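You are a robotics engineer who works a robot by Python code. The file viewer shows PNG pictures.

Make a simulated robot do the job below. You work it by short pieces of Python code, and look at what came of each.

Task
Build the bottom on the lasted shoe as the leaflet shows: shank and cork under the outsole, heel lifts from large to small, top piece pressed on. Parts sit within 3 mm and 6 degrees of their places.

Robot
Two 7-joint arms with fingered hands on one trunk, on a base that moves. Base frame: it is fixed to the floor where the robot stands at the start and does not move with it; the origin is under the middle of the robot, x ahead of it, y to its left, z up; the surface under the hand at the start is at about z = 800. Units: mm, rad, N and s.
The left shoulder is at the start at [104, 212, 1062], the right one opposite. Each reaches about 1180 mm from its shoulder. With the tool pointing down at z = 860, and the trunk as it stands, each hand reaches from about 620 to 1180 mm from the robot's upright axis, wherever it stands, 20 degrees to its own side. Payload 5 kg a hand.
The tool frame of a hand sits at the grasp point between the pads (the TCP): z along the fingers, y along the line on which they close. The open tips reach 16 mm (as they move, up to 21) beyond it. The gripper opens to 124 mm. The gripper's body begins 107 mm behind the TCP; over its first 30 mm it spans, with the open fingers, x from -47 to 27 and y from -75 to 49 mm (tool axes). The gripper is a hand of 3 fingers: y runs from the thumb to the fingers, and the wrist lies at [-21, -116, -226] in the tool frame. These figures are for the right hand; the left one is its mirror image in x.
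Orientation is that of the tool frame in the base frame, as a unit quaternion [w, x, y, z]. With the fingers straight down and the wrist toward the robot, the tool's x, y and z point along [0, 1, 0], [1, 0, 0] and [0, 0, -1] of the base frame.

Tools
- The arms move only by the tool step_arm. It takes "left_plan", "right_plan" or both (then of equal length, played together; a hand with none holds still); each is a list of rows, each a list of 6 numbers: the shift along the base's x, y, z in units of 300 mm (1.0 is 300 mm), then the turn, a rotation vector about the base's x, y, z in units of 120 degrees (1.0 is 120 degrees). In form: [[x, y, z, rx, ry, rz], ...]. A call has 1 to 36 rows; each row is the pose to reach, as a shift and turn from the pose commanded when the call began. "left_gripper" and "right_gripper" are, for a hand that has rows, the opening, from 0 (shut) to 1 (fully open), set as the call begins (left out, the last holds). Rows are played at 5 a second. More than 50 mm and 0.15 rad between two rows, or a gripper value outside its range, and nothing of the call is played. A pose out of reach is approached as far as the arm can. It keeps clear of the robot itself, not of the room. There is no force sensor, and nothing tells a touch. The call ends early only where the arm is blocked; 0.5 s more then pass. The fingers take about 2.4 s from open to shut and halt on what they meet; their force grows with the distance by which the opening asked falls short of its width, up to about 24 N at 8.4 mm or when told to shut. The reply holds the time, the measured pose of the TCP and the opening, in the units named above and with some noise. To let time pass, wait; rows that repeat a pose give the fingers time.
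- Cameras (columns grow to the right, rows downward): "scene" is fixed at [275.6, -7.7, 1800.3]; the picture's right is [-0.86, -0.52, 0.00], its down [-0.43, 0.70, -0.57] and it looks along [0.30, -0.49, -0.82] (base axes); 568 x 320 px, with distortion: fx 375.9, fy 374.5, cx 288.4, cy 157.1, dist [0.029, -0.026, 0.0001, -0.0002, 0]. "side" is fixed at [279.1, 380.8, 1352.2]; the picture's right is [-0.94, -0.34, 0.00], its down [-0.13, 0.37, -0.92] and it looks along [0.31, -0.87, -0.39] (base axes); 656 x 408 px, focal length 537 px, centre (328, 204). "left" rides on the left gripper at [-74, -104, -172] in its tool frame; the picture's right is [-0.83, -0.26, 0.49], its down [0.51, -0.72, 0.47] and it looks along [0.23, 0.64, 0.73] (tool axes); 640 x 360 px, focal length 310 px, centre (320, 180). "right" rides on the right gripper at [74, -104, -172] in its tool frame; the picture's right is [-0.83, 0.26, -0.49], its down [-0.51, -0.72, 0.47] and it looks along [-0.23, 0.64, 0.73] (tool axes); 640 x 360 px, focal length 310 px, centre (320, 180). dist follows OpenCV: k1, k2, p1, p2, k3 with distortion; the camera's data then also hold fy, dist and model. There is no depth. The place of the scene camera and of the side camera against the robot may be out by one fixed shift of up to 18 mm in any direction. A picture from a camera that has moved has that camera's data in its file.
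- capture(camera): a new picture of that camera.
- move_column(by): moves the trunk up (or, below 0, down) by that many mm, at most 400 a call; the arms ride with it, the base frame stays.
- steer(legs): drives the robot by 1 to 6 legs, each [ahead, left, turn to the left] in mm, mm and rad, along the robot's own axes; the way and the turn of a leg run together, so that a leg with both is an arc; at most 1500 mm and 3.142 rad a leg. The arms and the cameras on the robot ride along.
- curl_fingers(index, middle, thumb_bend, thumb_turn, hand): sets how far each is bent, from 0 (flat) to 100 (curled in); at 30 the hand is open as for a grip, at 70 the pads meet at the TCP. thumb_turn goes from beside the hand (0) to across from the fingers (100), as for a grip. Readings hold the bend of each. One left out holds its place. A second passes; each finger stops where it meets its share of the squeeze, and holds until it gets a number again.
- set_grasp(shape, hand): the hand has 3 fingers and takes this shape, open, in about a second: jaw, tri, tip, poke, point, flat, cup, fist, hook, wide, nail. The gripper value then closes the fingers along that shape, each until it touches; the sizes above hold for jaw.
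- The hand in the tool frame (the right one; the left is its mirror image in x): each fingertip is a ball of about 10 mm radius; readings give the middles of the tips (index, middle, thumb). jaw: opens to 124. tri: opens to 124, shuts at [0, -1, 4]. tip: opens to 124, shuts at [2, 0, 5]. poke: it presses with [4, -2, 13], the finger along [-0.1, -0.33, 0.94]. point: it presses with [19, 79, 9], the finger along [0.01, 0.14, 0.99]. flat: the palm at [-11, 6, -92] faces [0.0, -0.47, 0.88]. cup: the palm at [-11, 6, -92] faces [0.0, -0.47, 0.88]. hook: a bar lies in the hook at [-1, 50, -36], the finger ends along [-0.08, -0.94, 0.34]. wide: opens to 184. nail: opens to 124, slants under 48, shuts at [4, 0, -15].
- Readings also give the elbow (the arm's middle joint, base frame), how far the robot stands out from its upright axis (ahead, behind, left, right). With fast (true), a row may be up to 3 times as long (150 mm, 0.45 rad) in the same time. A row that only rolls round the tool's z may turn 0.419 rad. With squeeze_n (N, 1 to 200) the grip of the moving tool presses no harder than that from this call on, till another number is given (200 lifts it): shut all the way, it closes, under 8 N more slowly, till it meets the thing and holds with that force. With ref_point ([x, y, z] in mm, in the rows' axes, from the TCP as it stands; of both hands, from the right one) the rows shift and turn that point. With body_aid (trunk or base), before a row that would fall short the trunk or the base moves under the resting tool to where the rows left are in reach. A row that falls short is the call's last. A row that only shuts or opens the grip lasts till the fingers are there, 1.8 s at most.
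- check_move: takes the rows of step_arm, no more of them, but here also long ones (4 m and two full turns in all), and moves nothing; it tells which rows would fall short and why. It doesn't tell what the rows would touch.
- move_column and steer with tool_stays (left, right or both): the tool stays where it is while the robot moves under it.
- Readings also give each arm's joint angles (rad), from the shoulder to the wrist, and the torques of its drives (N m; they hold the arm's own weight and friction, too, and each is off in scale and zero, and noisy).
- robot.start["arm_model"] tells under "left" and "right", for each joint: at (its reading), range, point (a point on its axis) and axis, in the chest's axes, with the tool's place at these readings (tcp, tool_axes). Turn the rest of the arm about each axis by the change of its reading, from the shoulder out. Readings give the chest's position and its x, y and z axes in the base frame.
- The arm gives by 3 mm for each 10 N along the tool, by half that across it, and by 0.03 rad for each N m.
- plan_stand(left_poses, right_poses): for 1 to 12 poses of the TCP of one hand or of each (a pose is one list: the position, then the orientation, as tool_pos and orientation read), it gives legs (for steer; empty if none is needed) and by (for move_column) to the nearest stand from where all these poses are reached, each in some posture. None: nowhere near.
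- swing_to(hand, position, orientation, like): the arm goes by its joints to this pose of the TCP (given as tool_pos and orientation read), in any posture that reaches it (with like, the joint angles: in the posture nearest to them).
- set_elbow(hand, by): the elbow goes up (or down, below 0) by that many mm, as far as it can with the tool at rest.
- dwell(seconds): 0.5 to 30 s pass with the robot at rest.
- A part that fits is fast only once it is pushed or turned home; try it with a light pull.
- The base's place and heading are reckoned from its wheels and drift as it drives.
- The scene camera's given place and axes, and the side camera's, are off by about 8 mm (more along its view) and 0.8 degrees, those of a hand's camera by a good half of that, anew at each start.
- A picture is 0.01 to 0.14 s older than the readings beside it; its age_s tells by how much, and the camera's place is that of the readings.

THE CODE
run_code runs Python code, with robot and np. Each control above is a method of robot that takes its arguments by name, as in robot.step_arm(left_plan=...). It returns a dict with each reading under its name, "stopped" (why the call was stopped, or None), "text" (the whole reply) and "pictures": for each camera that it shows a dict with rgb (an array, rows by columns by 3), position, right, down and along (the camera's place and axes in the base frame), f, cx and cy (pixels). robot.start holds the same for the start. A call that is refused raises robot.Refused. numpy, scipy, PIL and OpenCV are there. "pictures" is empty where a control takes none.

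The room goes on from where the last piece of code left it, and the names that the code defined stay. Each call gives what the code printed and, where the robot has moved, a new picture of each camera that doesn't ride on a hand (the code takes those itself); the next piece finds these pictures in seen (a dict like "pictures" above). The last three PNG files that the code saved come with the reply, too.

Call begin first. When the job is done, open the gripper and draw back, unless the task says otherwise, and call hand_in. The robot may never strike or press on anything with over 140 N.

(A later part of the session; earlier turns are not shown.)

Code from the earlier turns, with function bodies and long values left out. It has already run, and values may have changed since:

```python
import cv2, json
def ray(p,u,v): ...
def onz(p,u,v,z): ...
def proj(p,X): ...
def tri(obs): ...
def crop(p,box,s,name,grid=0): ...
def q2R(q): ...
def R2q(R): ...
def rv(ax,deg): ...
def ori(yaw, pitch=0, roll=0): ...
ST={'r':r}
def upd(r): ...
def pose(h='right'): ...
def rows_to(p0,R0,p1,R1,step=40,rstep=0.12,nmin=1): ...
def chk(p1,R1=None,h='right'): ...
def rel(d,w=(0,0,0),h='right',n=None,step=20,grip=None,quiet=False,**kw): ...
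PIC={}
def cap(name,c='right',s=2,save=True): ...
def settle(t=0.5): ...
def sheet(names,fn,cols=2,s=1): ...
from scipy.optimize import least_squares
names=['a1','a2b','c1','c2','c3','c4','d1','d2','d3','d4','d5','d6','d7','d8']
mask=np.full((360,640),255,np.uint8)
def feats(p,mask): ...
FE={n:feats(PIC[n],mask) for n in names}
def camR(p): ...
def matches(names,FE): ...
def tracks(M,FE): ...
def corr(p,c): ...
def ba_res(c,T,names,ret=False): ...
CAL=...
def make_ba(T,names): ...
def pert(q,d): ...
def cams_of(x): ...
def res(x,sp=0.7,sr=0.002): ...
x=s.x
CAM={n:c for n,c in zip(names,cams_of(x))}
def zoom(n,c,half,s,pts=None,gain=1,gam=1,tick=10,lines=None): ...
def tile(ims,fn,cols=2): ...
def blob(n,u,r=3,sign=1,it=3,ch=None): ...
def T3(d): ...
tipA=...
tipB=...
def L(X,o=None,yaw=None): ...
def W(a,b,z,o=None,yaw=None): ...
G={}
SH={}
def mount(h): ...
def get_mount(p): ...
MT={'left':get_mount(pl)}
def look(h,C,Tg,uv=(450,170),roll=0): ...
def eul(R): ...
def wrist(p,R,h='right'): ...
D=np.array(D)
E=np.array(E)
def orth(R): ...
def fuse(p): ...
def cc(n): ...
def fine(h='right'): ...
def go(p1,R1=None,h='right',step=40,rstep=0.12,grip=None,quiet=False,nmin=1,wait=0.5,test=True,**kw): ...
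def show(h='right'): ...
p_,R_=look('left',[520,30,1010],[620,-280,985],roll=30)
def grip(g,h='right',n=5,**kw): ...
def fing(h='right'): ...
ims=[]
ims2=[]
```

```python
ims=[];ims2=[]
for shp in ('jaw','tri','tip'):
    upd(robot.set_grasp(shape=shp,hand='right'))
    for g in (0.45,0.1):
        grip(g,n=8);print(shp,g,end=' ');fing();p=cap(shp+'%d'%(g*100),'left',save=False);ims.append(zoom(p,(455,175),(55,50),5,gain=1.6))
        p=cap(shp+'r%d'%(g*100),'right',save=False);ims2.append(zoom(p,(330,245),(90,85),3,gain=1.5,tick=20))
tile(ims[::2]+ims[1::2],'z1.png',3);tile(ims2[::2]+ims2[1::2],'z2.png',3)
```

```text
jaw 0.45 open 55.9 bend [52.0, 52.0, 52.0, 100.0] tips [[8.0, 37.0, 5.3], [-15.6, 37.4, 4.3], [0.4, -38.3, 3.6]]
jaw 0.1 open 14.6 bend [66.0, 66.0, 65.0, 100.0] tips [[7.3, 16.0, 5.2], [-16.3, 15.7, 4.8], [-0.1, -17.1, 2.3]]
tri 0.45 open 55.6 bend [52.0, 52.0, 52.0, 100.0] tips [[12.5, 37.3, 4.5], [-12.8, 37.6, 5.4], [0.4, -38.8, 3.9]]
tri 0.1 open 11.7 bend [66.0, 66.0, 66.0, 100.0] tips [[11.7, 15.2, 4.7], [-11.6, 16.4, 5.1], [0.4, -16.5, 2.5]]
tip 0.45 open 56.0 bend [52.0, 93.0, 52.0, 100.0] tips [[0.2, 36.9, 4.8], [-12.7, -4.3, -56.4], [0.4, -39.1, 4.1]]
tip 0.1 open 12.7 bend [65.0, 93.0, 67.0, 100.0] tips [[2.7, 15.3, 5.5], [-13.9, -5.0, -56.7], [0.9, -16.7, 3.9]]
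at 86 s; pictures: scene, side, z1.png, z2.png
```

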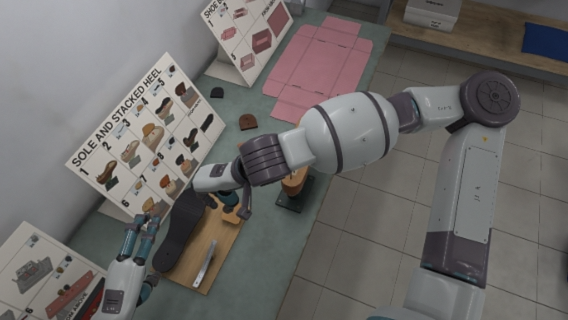

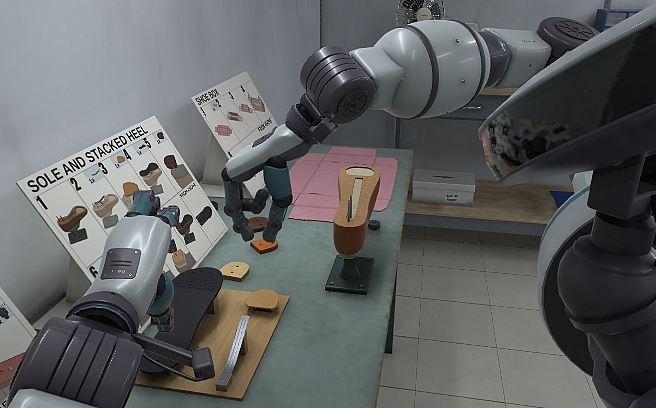

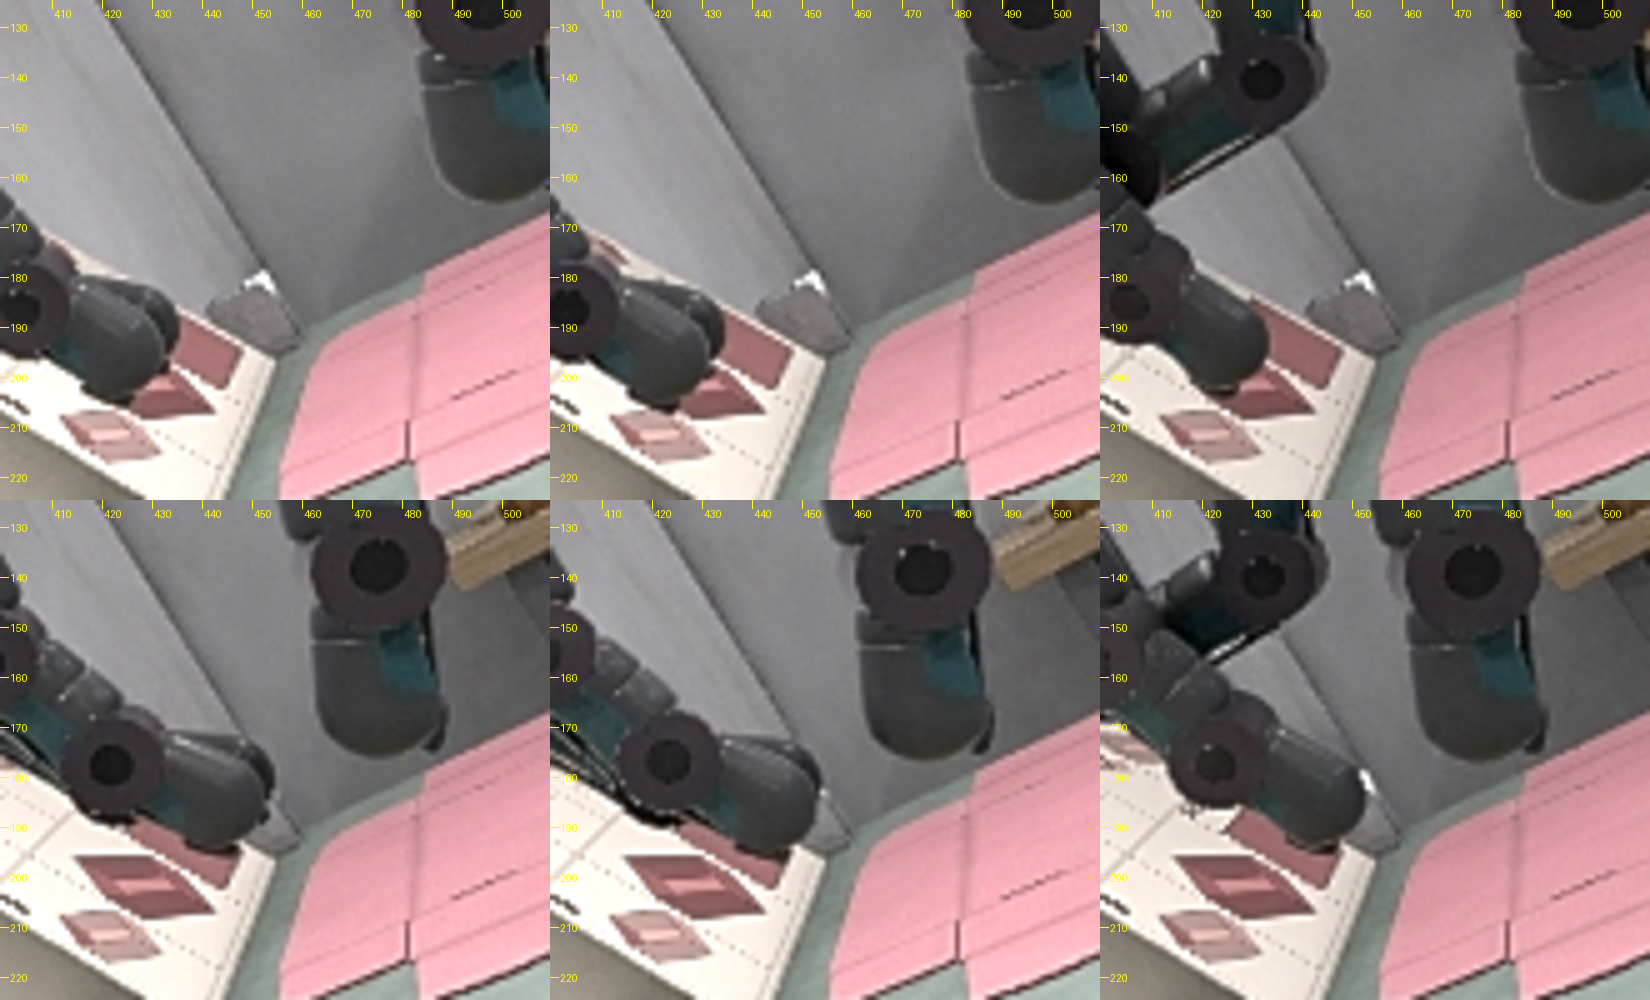

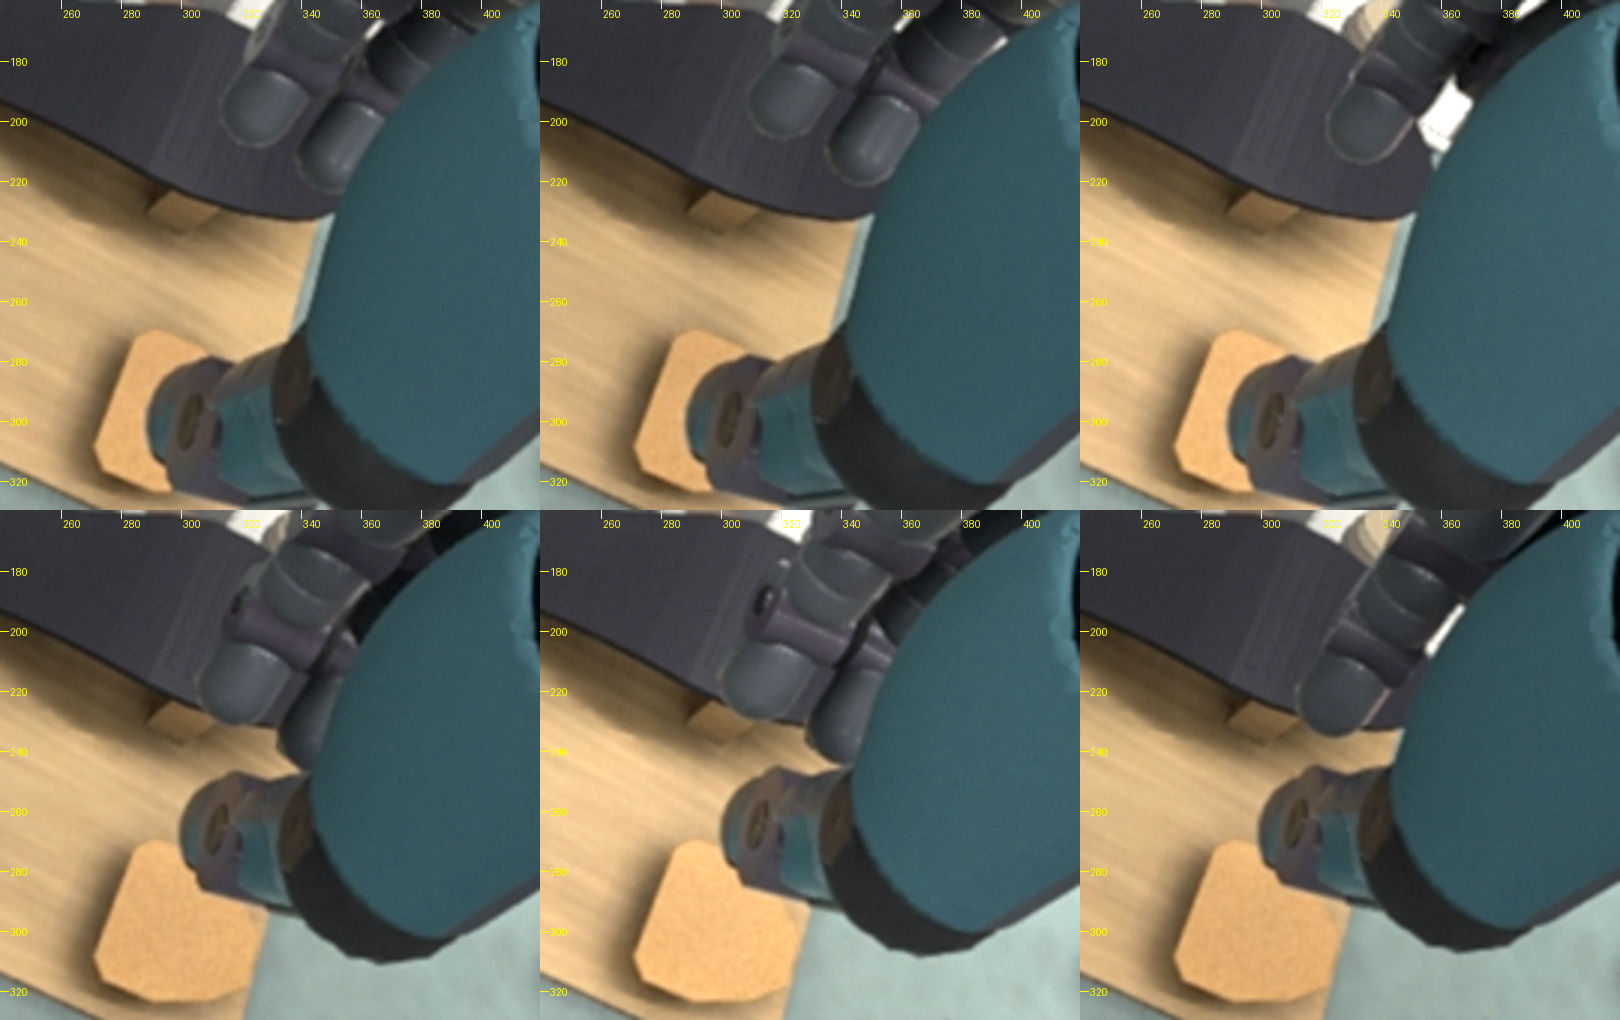

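```python
upd(robot.set_grasp(shape='tri',hand='right'))
go([620,-400,1110],ori(10),quiet=True)
go([600,-680,1120],ori(10),quiet=True)
lv=[('l1',[520,-60,1020],[680,-330,850],30,(470,200)),('l2',[480,-170,1080],[600,-466,900],30,(470,200)),('l3',[560,-150,1150],[750,-380,850],20,(480,200)),('l4',[430,-220,1120],[700,-420,870],15,(470,200)),('l5',[560,-60,1130],[640,-330,850],40,(470,200)),('l6',[500,-160,1150],[780,-300,850],40,(480,180))]
for n,C,Tg,roll,uv in lv:
    p_,R_=look('left',C,Tg,uv=uv,roll=roll);print(n,p_,eul(R_),wrist(p_,R_,'left'))
```

```text
l1 [ 693.43 -161.7   948.39] [-52.96   2.87  36.6 ] [ 568.43   29.45 1061.58]
l2 [ 635.85 -295.31 1005.45] [-61.59   2.97  35.64] [ 541.5   -89.44 1122.45]
l3 [ 726.17 -187.77 1021.51] [-37.07  -1.56  19.54] [ 594.15  -55.78 1195.07]
l4 [ 608.44 -228.45 1003.23] [-21.54  -8.08  26.25] [ 434.15 -114.42 1150.17]
l5 [ 693.98 -187.43 1023.42] [-75.2   11.63  20.48] [ 632.55   -9.47 1195.26]
l6 [ 684.27 -136.51 1044.92] [-25.48  13.35  19.94] [ 507.87  -74.03 1217.99]
at 93 s; pictures: scene, side
```

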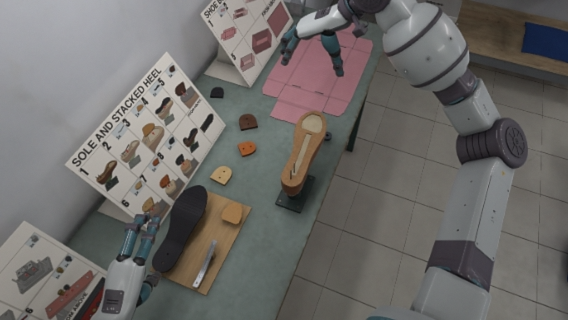

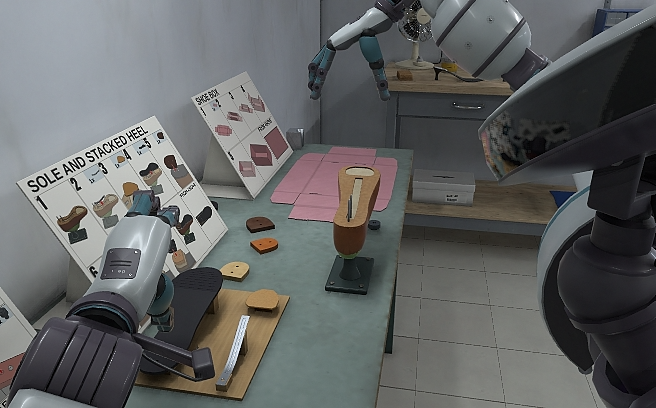

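```python
grip(0.1,'left',n=10)
cap('f1',save=False)
for n,C,Tg,roll,uv in lv:
    p_,R_=look('left',C,Tg,uv=uv,roll=roll)
    try:
        go(p_,R_,h='left',wait=0.7);cap(n,'left',save=False)
    except Exception as ex: print(n,ex)
sheet([n for n,*_ in lv if n in PIC],'sh.png',s=1.3)
```

```text
left t 101.9 pos [ 692.45 -162.76  948.23] yaw,roll,pitch [-53.4    2.99  36.84] open 12.0 q [ 1.79  0.55 -1.08  2.16  0.65 -0.89  0.64] elb [499.8, 432.4, 889.0]
left t 104.6 pos [ 635.04 -296.94 1004.59] yaw,roll,pitch [-61.33   3.12  35.75] open 11.9 q [ 1.93  0.27 -1.12  2.07  0.7  -0.99  0.66] elb [561.1, 306.5, 927.4]
left t 107.4 pos [ 727.53 -188.66 1020.5 ] yaw,roll,pitch [-36.93  -1.73  19.4 ] open 11.9 q [ 2.05  0.33 -1.06  1.95  0.83 -1.38  0.84] elb [565.3, 336.6, 990.7]
left t 110.0 pos [ 606.98 -227.42 1002.48] yaw,roll,pitch [-21.56  -8.19  26.15] open 11.9 q [ 2.08  0.2  -1.21  2.23  0.53 -1.72  1.41] elb [579.3, 272.3, 993.8]
left t 113.6 pos [ 693.49 -187.38 1025.29] yaw,roll,pitch [-75.61  11.69  20.48] open 11.9 q [ 2.15  0.46 -1.16  1.92  1.36 -0.96  0.06] elb [554.3, 395.0, 1034.5]
left t 116.9 pos [ 686.5  -134.42 1044.89] yaw,roll,pitch [-25.07  13.3   19.86] open 11.9 q [ 2.31  0.36 -1.27  2.1   0.8  -1.63  1.04] elb [563.3, 350.8, 1102.1]
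at 117 s; pictures: scene, side, sh.png
```

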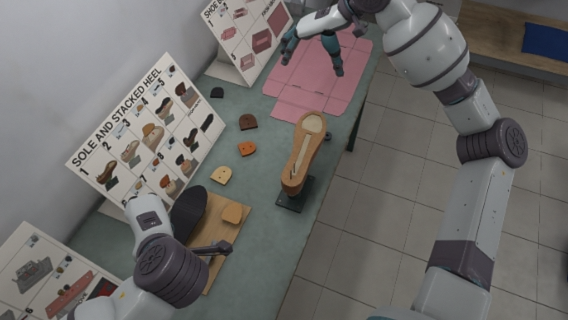

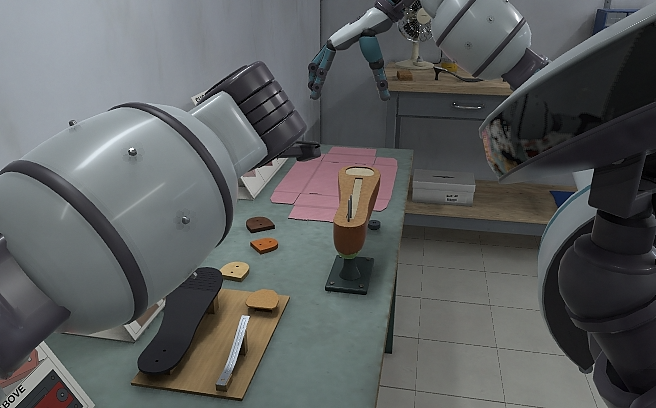

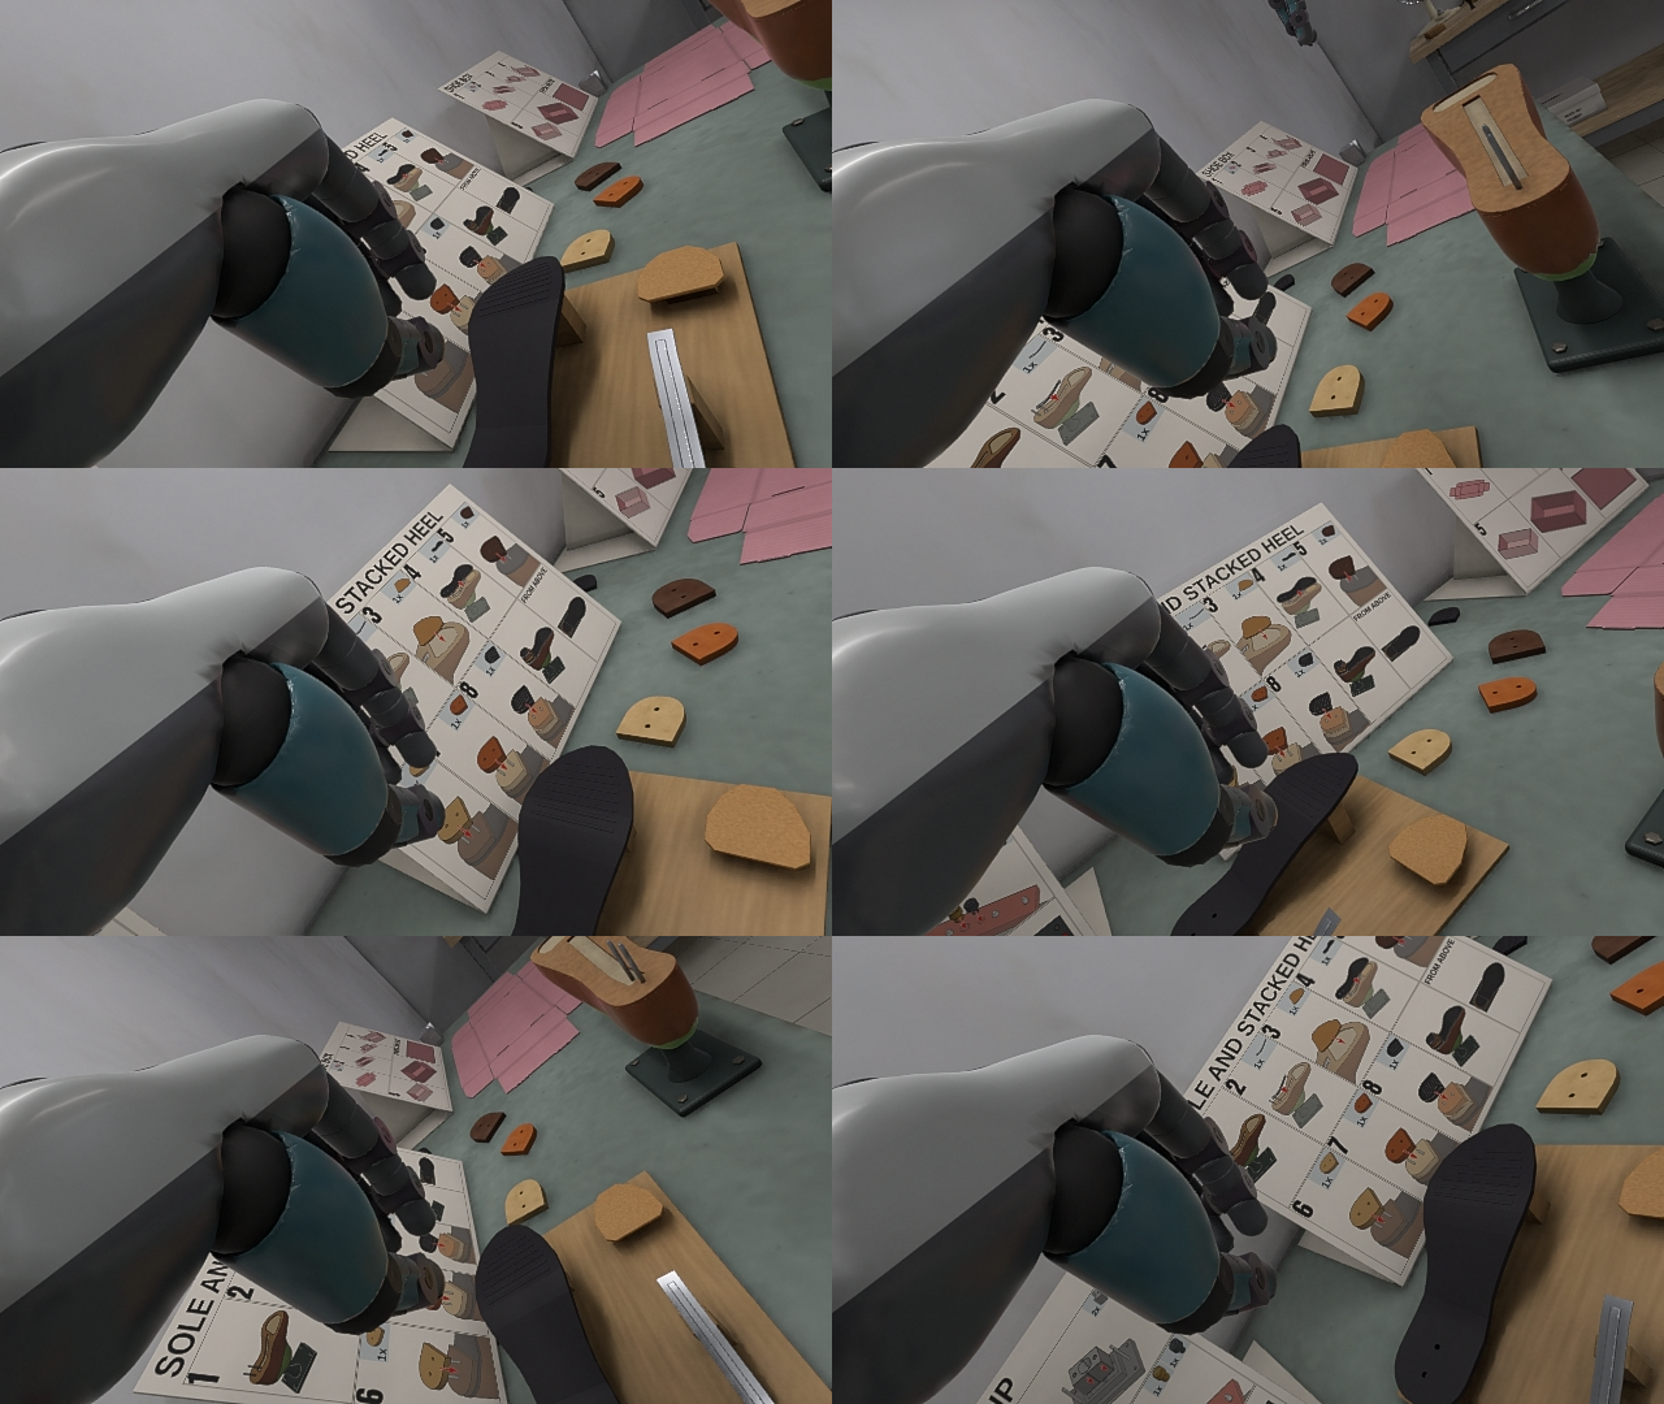

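```python
lnames=['l1','l2','l3','l4','l5','l6','e1']
maskL=np.full((360,640),255,np.uint8)
cv2.fillPoly(maskL,[np.array([(0,95),(130,85),(200,65),(255,80),(325,125),(345,220),(352,290),(400,330),(400,360),(260,360),(160,260),(0,360)],np.int32)],0)
for n in lnames: FE[n]=feats(PIC[n],maskL)
FE['f1']=feats(PIC['f1'],mask)
allN=names+['f1']+lnames
M=matches(allN,FE);T=tracks(M,FE)
print(len(T),'cross',sum(1 for t in T if len({PIC[o[0]]['cam'] for o in t})==2))
core,ci,ti=make_ba(T,allN)
def fusedcam(p):
    t,Rt=fuse(p);p=dict(p);p['position']=t+Rt@MT[p['cam']][0];return p
FC={n:fusedcam(PIC[n]) for n in allN}
def cams_of(x): return [pert(corr(FC[n],x[:7] if FC[n]['cam']=='right' else x[7:14]),x[14+6*i:20+6*i]) for i,n in enumerate(allN)]
def res(x,sp=0.4,sr=0.001):
    e,X=core(cams_of(x));en=np.linalg.norm(e,axis=1,keepdims=True)+1e-9
    e=e/en*np.sqrt(np.log1p((en/0.4)**2))
    return np.r_[e.ravel(),(x[14:].reshape(-1,6)/[sp,sp,sp,sr,sr,sr]).ravel()*1.5,x[[6,13]]/0.002,x[[0,1,2,7,8,9]]/3]
sc=[1,1,1,.003,.003,.003]
x0=np.r_[CAL['right'],np.zeros(7),np.zeros(6*len(allN))]
s=least_squares(res,x0,x_scale=np.r_[sc,.003,sc,.003,np.tile(sc,len(allN))],max_nfev=40)
x=s.x;e,X=core(cams_of(x));en=np.linalg.norm(e,axis=1)
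print(x[:3],np.degrees(x[3:6]),x[6]);print(x[7:10],np.degrees(x[10:13]),x[13],np.median(en),s.nfev)
for i,n in enumerate(allN):
    d=x[14+6*i:20+6*i];print(n,d[:3],np.degrees(d[3:]),round(np.median(en[ci==i]),2),(ci==i).sum())
```

```text
1169 cross 583
[-0.39 -0.17 -1.17] [-0.33  0.06  0.03] 0.0016793883440043415
[0.21 3.74 0.27] [0.1  0.06 0.26] 0.0008753724435432818 0.25646104457008023 12
a1 [ 0.11 -0.04 -0.26] [-0.02  0.01 -0.02] 0.25 569
a2b [ 0.14  0.38 -0.12] [0.07 0.02 0.01] 0.26 494
c1 [ 0.05 -0.3   0.05] [ 0.01  0.01 -0.04] 0.28 363
c2 [-0.24  0.12  0.21] [0.01 0.02 0.04] 0.44 196
c3 [-0.   -0.14 -0.39] [-0.09  0.01  0.02] 0.24 284
c4 [-0.04  0.2   0.32] [ 0.05 -0.03  0.02] 0.24 282
d1 [ 0.48 -0.22 -0.43] [-0.03  0.01 -0.03] 0.24 327
d2 [-0.1  -0.2   0.27] [-0.02 -0.03 -0.06] 0.28 243
d3 [0.08 0.43 0.21] [ 0.06 -0.03  0.02] 0.28 163
d4 [-0.21  0.43  0.27] [ 0.06 -0.02  0.  ] 0.28 173
d5 [-0.21 -0.4  -0.09] [-0.02  0.04 -0.03] 0.29 307
d6 [ 0.32  0.01 -0.11] [-0.03 -0.03  0.02] 0.19 253
d7 [-0.45 -0.02  0.18] [ 0.    0.03 -0.01] 0.4 191
d8 [-0.09  0.23 -0.11] [0.01 0.03 0.03] 0.21 30
f1 [ 0.02 -0.17  0.09] [-0.05 -0.03  0.02] 0.26 310
l1 [ 0.23  0.1  -0.05] [ 0.02 -0.    0.05] 0.39 94
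l2 [-0.24  0.05 -0.22] [ 0.02  0.04 -0.02] 0.31 86
l3 [ 0.01 -0.14 -0.04] [-0.02  0.01 -0.02] 0.26 297
l4 [-0.17  0.09 -0.19] [-0.01  0.04 -0.  ] 0.18 374
l5 [ 0.2  -0.01  0.27] [-0.02 -0.04  0.04] 0.24 62
l6 [-0.04 -0.41  0.08] [-0.   -0.   -0.09] 0.2 360
e1 [0.15 0.03 0.06] [-0.03 -0.02  0.03] 0.34 57
at 117 s; pictures: none, as the robot has not moved
```

```python
CAL={'right':x[:7].copy(),'left':x[7:14].copy()}
CAM={n:c for n,c in zip(allN,cams_of(x))}
for c in CAM.values(): c['cx']=319.5;c['cy']=179.5
PA=T3(tipA);PB=T3(tipB);print(PA,PB);PA=PA[0];PB=PB[0]
for k,d in {'g1':{'d1':(112.5,233.3),'d2':(151.6,297.6),'d3':(194,204),'d4':(129.3,233.7),'d5':(148.8,214.4)},'g2':{'d1':(124,219),'d2':(152.8,278),'d3':(208.3,199),'d4':(141,217.5)},
 'g3':{'d1':(241.2,286.3),'d2':(302.6,276),'d4':(262.6,300),'d5':(255.3,240.6)},
 'g4':{'d1':(249,270),'d2':(300.3,259.3),'d4':(270.7,283.3),'d5':(261,228.3)},
 'c1':{'d1':(244.3,305),'d4':(265,319.5),'d5':(258.6,254.3),'d2':(314.6,289.3)},
 'c2':{'d1':(248.7,315.3),'d4':(268.3,329.3),'d5':(262.7,263)},
 'c3':{'d1':(265.7,258.3),'d2':(307.4,241),'d4':(288,271.3),'d5':(275,218.3)},
 'c4':{'d1':(275,255),'d2':(312,235),'d4':(298,267.5),'d5':(284,215.2)},
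 'c5':{'d1':(293,263),'d2':(329.3,232.5),'d4':(314.5,274.5),'d5':(302,221)}}.items():
    X,e=T3(d);G[k]=X;print(k,X,L(X),e)
for k,d in {'hole':{'d6':(77,194.7),'d7':(43,242),'d8':(157.8,194.3),'d3':(176.7,47.7)},
 'h1':{'d6':(62.7,194.6),'d7':(24.7,243.3),'d8':(145.5,189.6)},'h2':{'d6':(73,185.3),'d7':(37,230),'d8':(158,183.3)},
 't1':{'d6':(173,238.3),'d7':(155.3,301.3),'d8':(224,278.3),'d3':(204.3,81.5)},'t2':{'d6':(180,227.6),'d7':(163.7,286.3),'d8':(235.7,269),'d3':(212,80.7)}}.items():
    X,e=T3(d);SH[k]=X;print(k,X,L(X,SH['hole']),e)
def onplane(p,u,v,P0,n):
    o,d=ray(p,u,v);return o+d*((np.array(P0)-o)@n)/(d@n)
tm=(SH['t1']+SH['t2'])/2;dv=SH['hole']-tm;ysh=np.degrees(np.arctan2(dv[1],dv[0]))-90;print('shank yaw',ysh)
nsh=np.array([np.cos(np.radians(ysh)),np.sin(np.radians(ysh)),0])
for u in [(73,185.3),(90,195.3),(100,200.7),(115,207.3),(130,212),(143,216.5),(160,221),(180,227.6)]:
    print('far',L(onplane(cc('d6'),*u,SH['hole']+6.5*nsh,nsh),SH['hole'],ysh))
for u in [(62.7,194.6),(88,208.5),(100,213.7),(120,221.3),(138,226.8),(155,232),(173,238.3)]:
    print('near',L(onplane(cc('d6'),*u,SH['hole']-6.5*nsh,nsh),SH['hole'],ysh))
for u in [(64.5,201),(87,212),(87.5,209),(139,228),(151,231),(137.3,240.6),(147.5,243.3)]:
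    print('block',L(onplane(cc('d6'),*u,SH['hole']-8*nsh,nsh),SH['hole'],ysh))
# smooth guess and overlay
def prof(b): 
    t=np.clip((-b-10)/100.,0,1);return t
tile([zoom('l1',(520,305),(45,55),7,pts=[proj(cc('l1'),[SH['t1'],SH['t2']])]),zoom('l5',(550,305),(45,55),7,pts=[proj(cc('l5'),[SH['t1'],SH['t2']])]),zoom('l2',(510,115),(45,55),7,pts=[proj(cc('l2'),[PA,PB]),proj(cc('l2'),[G[k] for k in('g1','g2','g3','g4')])],gain=1.4),zoom('d5',(55,120),(45,55),7,pts=[proj(cc('d5'),list(SH.values()))])],'z1.png',2)
```

```text
(array([ 527.59, -453.86,  980.8 ]), [0.2, 0.29, 0.19, 0.18, 0.28]) (array([ 531.4 , -477.6 ,  980.95]), [0.25, 0.31, 0.37, 0.09, 0.47])
g1 [ 522.24 -467.83  937.73] [ -7.47  11.11 937.73] [0.35, 0.52, 0.45, 0.25, 0.56]
g2 [ 537.41 -465.32  936.57] [  7.91  11.16 936.57] [0.23, 0.52, 0.22, 0.41]
g3 [ 540.83 -585.2   974.81] [  -7.89 -107.72  974.81] [0.48, 0.51, 0.23, 0.49]
g4 [ 555.9  -582.71  974.86] [   7.38 -107.68  974.86] [0.26, 0.23, 0.06, 0.16]
c1 [ 529.32 -596.06  977.42] [ -20.98 -116.61  977.42] [0.58, 0.44, 0.49, 0.72]
c2 [ 524.42 -604.13  977.91] [ -27.12 -123.79  977.91] [0.39, 0.34, 0.37]
c3 [ 573.15 -589.14  977.39] [  23.38 -116.78  977.39] [0.31, 0.61, 0.14, 0.38]
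c4 [ 581.26 -595.15  977.14] [  30.43 -124.01  977.14] [0.1, 0.6, 0.45, 0.27]
c5 [ 586.25 -614.71  977.15] [  32.23 -144.11  977.15] [0.42, 0.42, 0.22, 0.15]
hole [ 608.41 -129.95  817.27] [  0.     0.   817.27] [0.27, 0.04, 0.17, 0.41]
h1 [ 600.41 -120.8   816.19] [ -6.43  10.31 816.19] [0.21, 0.09, 0.11]
h2 [ 613.23 -119.    816.96] [  6.51  10.03 816.96] [0.34, 0.06, 0.28]
t1 [ 618.4  -236.31  853.03] [  -7.15 -106.59  853.03] [0.19, 0.54, 0.35, 0.38]
t2 [ 631.15 -233.97  853.25] [   5.81 -106.33  853.25] [0.05, 0.13, 0.03, 0.18]
shank yaw 8.841213187946167
far [  6.5    9.7  817.05]
far [  6.5   -8.41 814.33]
far [  6.5  -19.4  813.97]
far [  6.5  -36.15 817.44]
far [  6.5  -52.74 825.89]
far [  6.5  -67.01 832.03]
far [  6.5  -85.06 843.4 ]
far [   6.5  -106.29  853.34]
near [ -6.5   10.03 816.26]
near [ -6.5  -16.3  813.94]
near [ -6.5  -29.29 816.75]
near [ -6.5  -51.   824.41]
near [ -6.5  -70.18 834.87]
near [ -6.5  -87.94 844.54]
near [  -6.5  -106.71  852.6 ]
block [ -8.     8.03 805.58]
block [ -8.   -16.07 807.16]
block [ -8.   -17.05 816.49]
block [ -8.   -72.11 837.49]
block [ -8.   -84.39 846.03]
block [ -8.   -73.17 798.55]
block [ -8.   -84.58 806.39]
at 117 s; pictures: z1.png
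```

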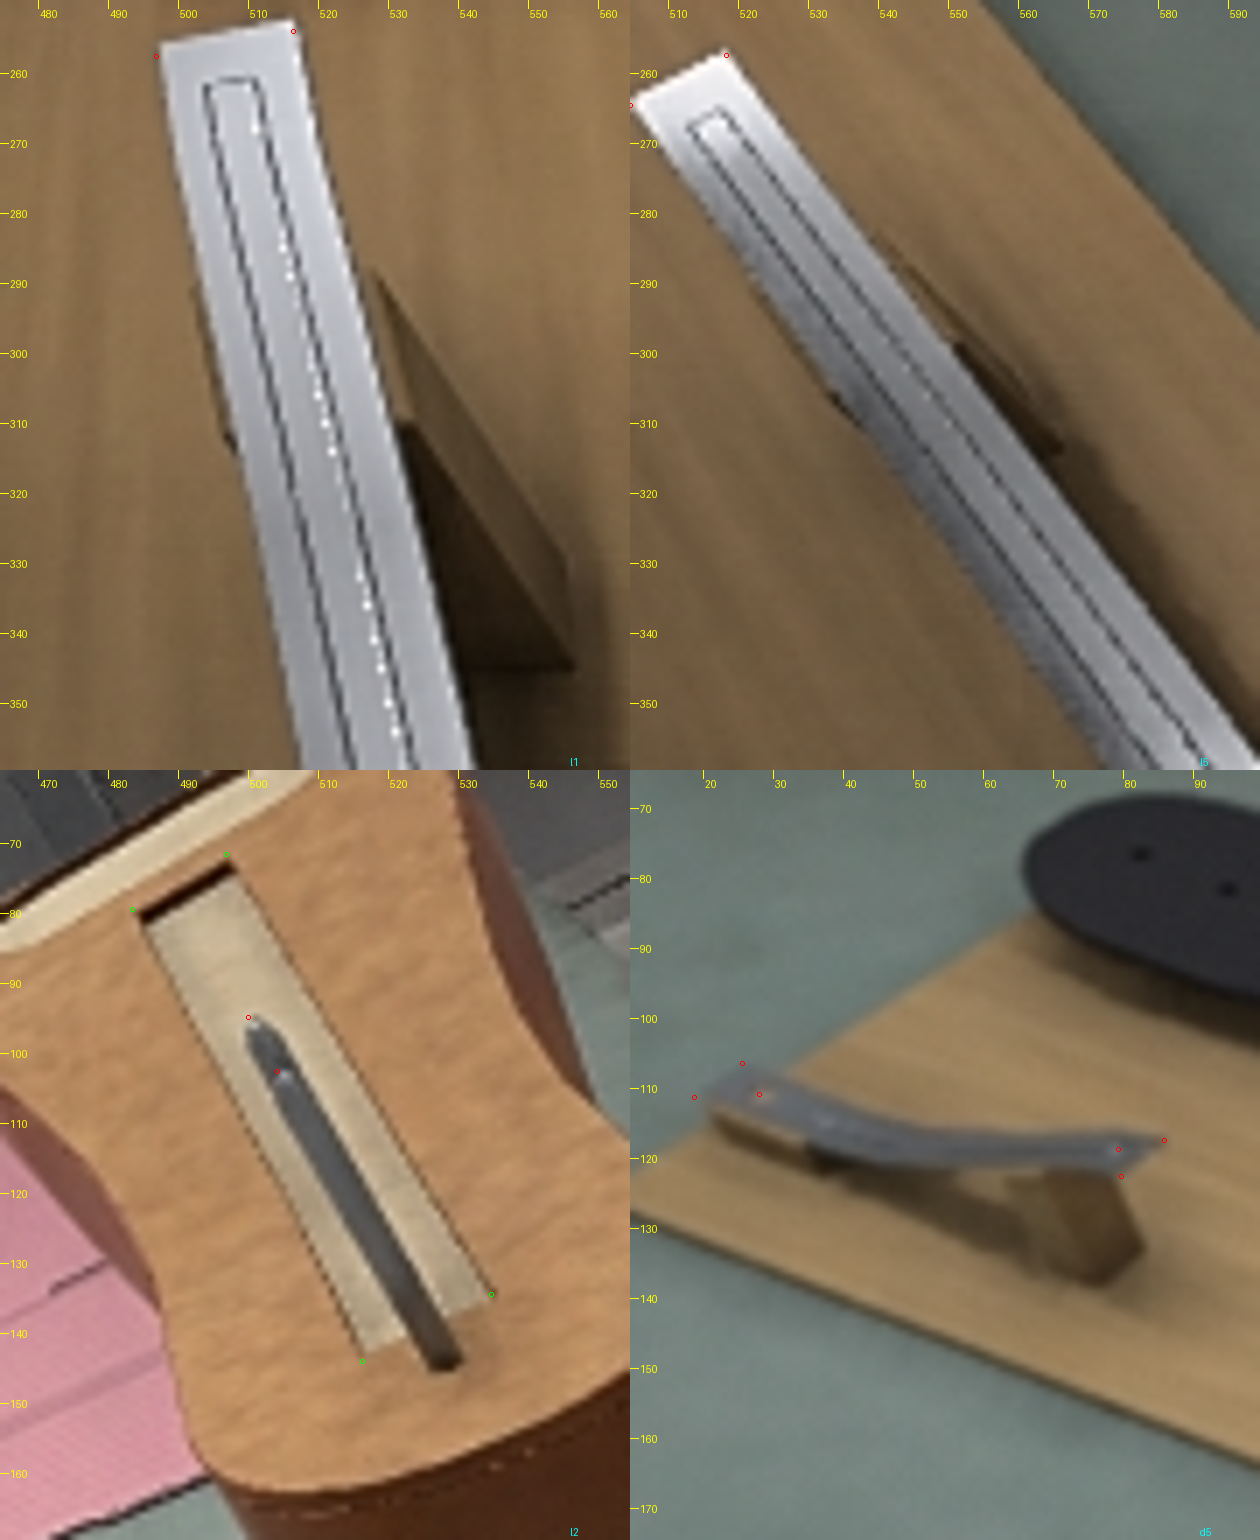

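```python
def circ(cam,X,r,n=40):
    d=X-cam['position'];d=d/np.linalg.norm(d);a=np.cross(d,[0,0,1.]);a/=np.linalg.norm(a);b=np.cross(d,a)
    t=np.linspace(0,2*np.pi,n+1)[:,None];return proj(cam,X+r*(np.cos(t)*a+np.sin(t)*b))
def tips_w(pr,h='right'):
    t,Rt=fuse(pr);return t+np.array(pr['read'][h+'_fingertips'])@Rt.T
ims=[]
for a,b in [('tri10','trir10'),('tip10','tipr10'),('nail20','nailr20')]:
    Xs=tips_w(PIC[b])
    ims.append(zoom(a,(455,170),(40,35),7,gain=1.8,lines=[circ(cc(a),X,10) for X in Xs]))
    ims.append(zoom(b,(325,238),(40,35),7,gain=1.8,lines=[circ(cc(b),X,10) for X in Xs]))
tile(ims[::2]+ims[1::2],'z1.png',3)
```

```text
at 117 s; pictures: z1.png
```

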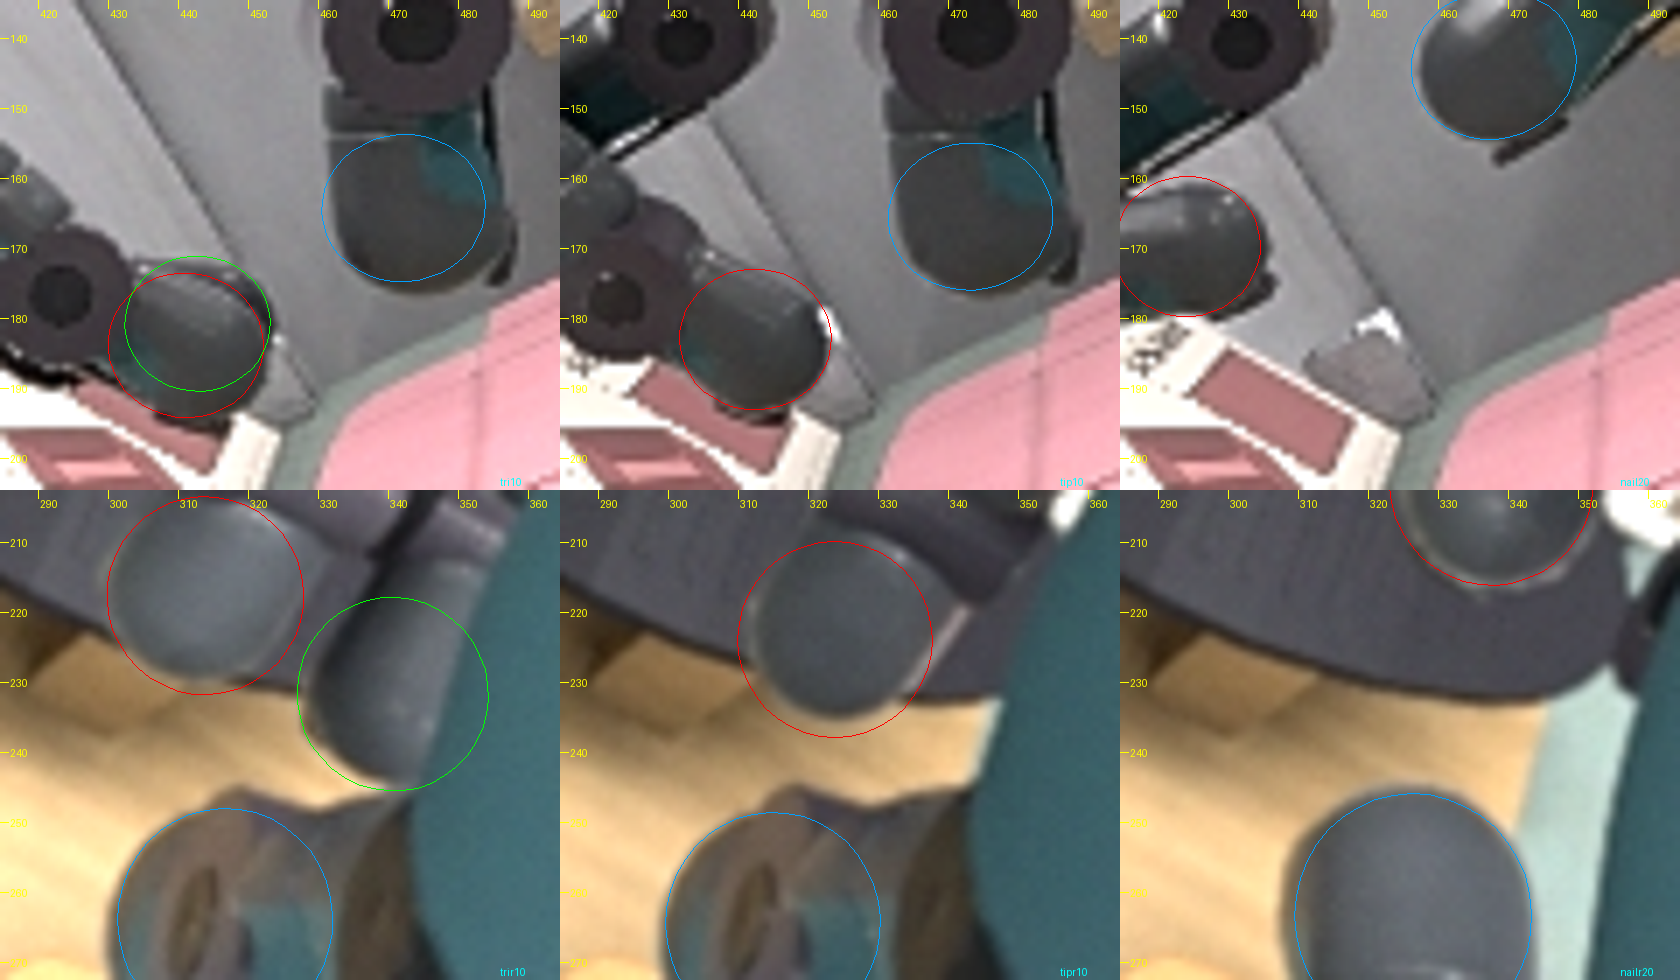

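```python
p_,R_=look('left',[520,130,1100],[616,-181,830],uv=(470,190),roll=35);print(p_,eul(R_),wrist(p_,R_,'left'))
go(p_,R_,h='left')
Rs=ori(ysh,4,-25.3)
Cs=W(0,-52,824.6,SH['hole'],ysh)           # middle of the shank's edge, in the pinch plane
Ps=Cs-Rs@np.array([0,-0.4,4.0+1.0])
print(Cs,Ps)
grip(0.25,n=10);fing()
go([620,-300,1100],ori(ysh,4,-10))
go(Ps+[0,0,70],Rs)
cap('s1');cap('s1l','left')
```

```text
[661.31   6.24 998.69] [-69.5    8.28  24.34] [ 589.81  191.79 1158.17]
left t 121.9 pos [662.09   5.95 997.47] yaw,roll,pitch [-69.59   8.52  24.59] open 11.9 q [ 2.04  0.92 -1.1   2.17  1.54 -0.82 -0.04] elb [417.9, 572.9, 1010.4]
[ 616.4  -181.33  824.6 ] [ 616.12 -179.2   829.13]
open 31.0 bend [60.0, 60.0, 60.0, 100.0] tips [[11.7, 25.1, 5.6], [-13.0, 24.7, 5.3], [-0.3, -26.0, 4.4]]
right t 129.5 pos [ 619.58 -300.4  1101.46] yaw,roll,pitch [ 8.7  -9.94  4.02] open 31.0 q [ 0.36  2.01  0.79  2.22  1.56 -1.24  0.78] elb [197.2, -634.2, 1265.2]
right t 132.0 pos [ 619.19 -181.09  898.69] yaw,roll,pitch [  9.06 -25.28   3.86] open 31.0 q [-0.03  2.47  0.75  2.44  1.05 -1.26  1.45] elb [372.0, -491.4, 1336.2]
at 132 s; pictures: scene, side, s1.png, s1l.png
```

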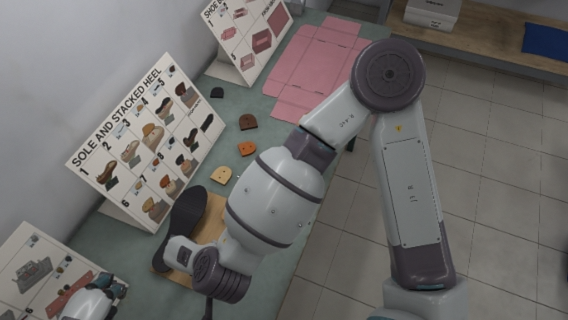

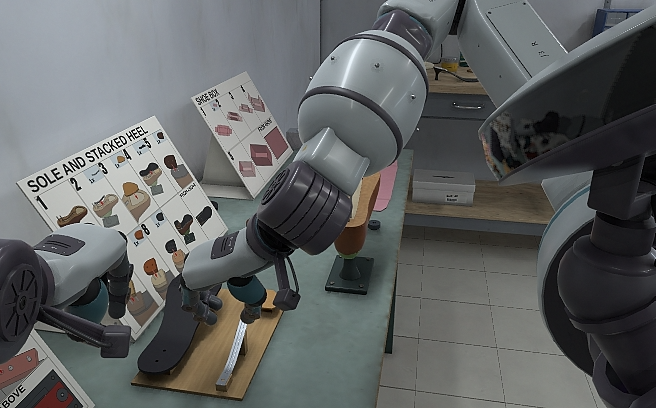

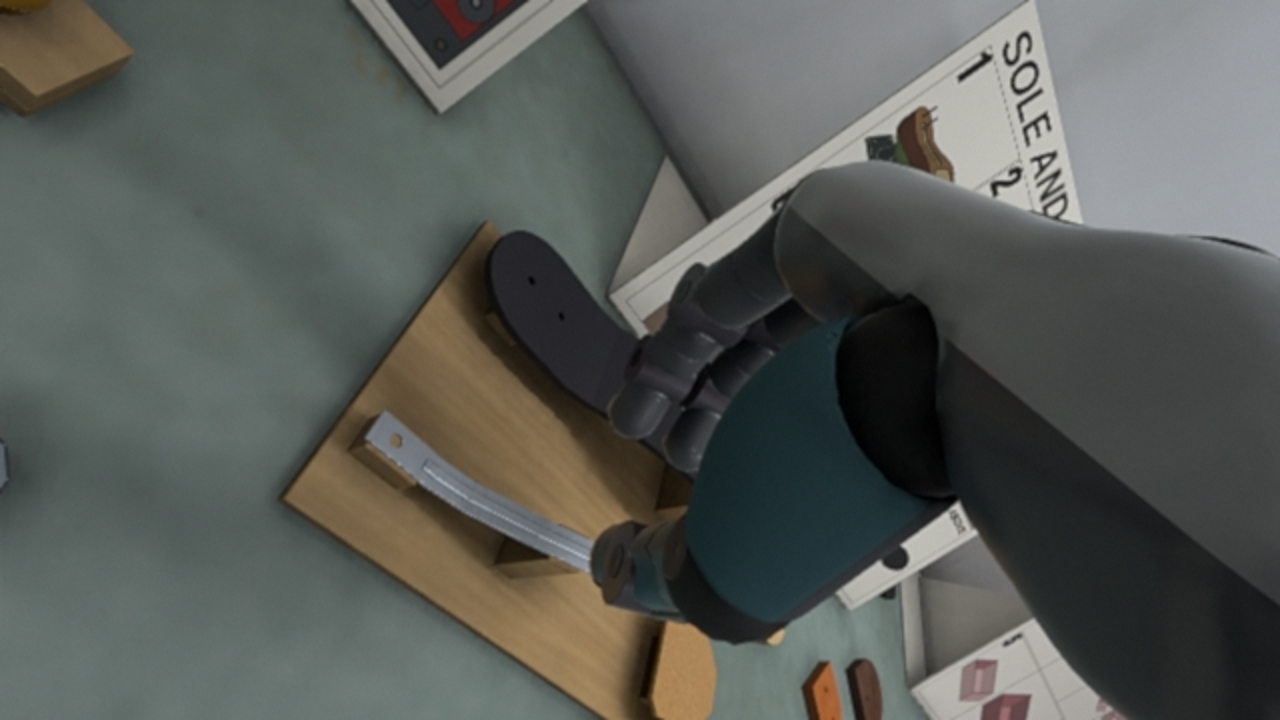

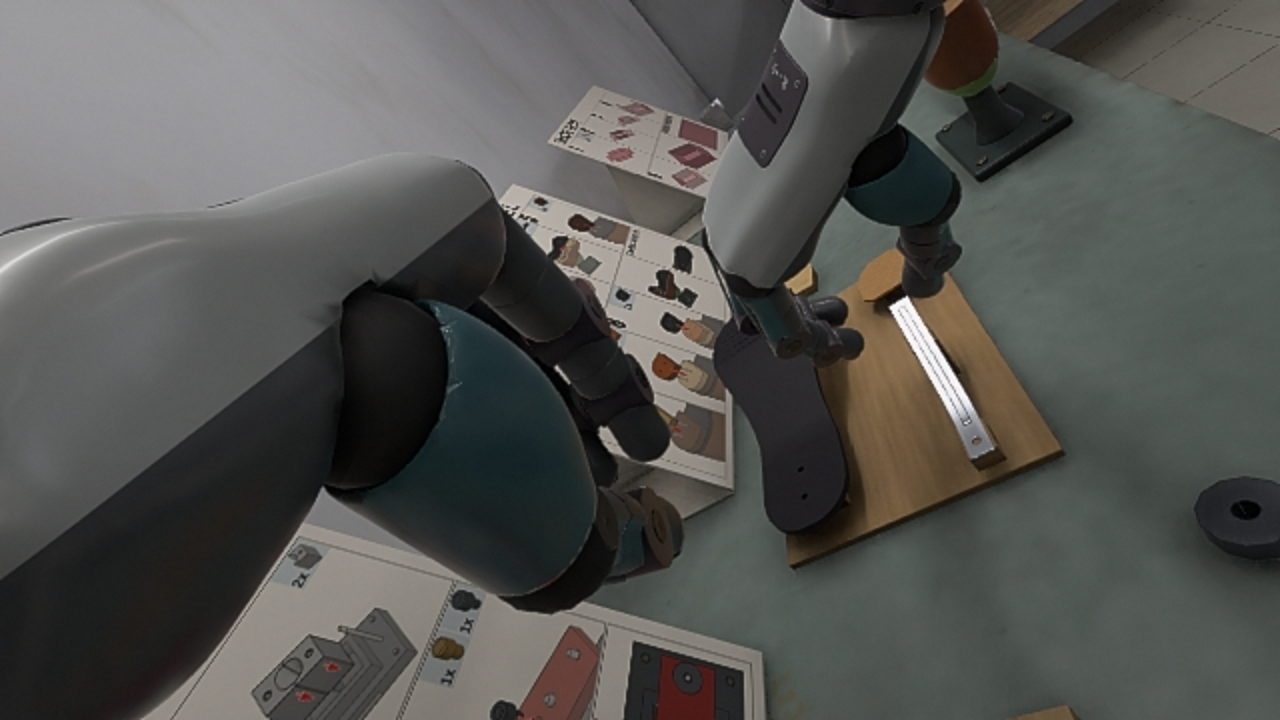

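```python
go(Ps+[0,0,18],Rs,step=15)
go(Ps+[0,0,18],Rs,step=15)
a=cap('s2',save=False);b=cap('s2l','left',save=False)
def shank_pts(): return [SH[k] for k in('hole','h1','h2','t1','t2')]
Xs=tips_w(a);print([L(X,SH['hole'],ysh) for X in Xs])
tile([zoom('s2',(290,240),(80,60),6,pts=[proj(cc('s2'),shank_pts())],lines=[circ(cc('s2'),X,9.5) for X in Xs]),zoom('s2l',(470,195),(60,60),6,pts=[proj(cc('s2l'),shank_pts())],lines=[circ(cc('s2l'),X,9.5) for X in Xs])],'z1.png',2)
```

```text
right t 133.9 pos [ 614.49 -175.65  845.76] yaw,roll,pitch [  9.01 -25.36   3.89] open 31.0 q [-0.28  2.4   0.87  2.46  0.9  -1.41  1.47] elb [422.1, -514.4, 1255.6]
right t 134.9 pos [ 617.43 -179.79  849.57] yaw,roll,pitch [  8.99 -25.31   3.93] open 31.0 q [-0.28  2.39  0.88  2.45  0.9  -1.41  1.45] elb [415.0, -518.7, 1253.7]
[array([ 26.65, -41.65, 841.07]), array([ 26.29, -63.86, 851.88]), array([-24.38, -53.62, 844.12])]
at 135 s; pictures: scene, side, z1.png
```

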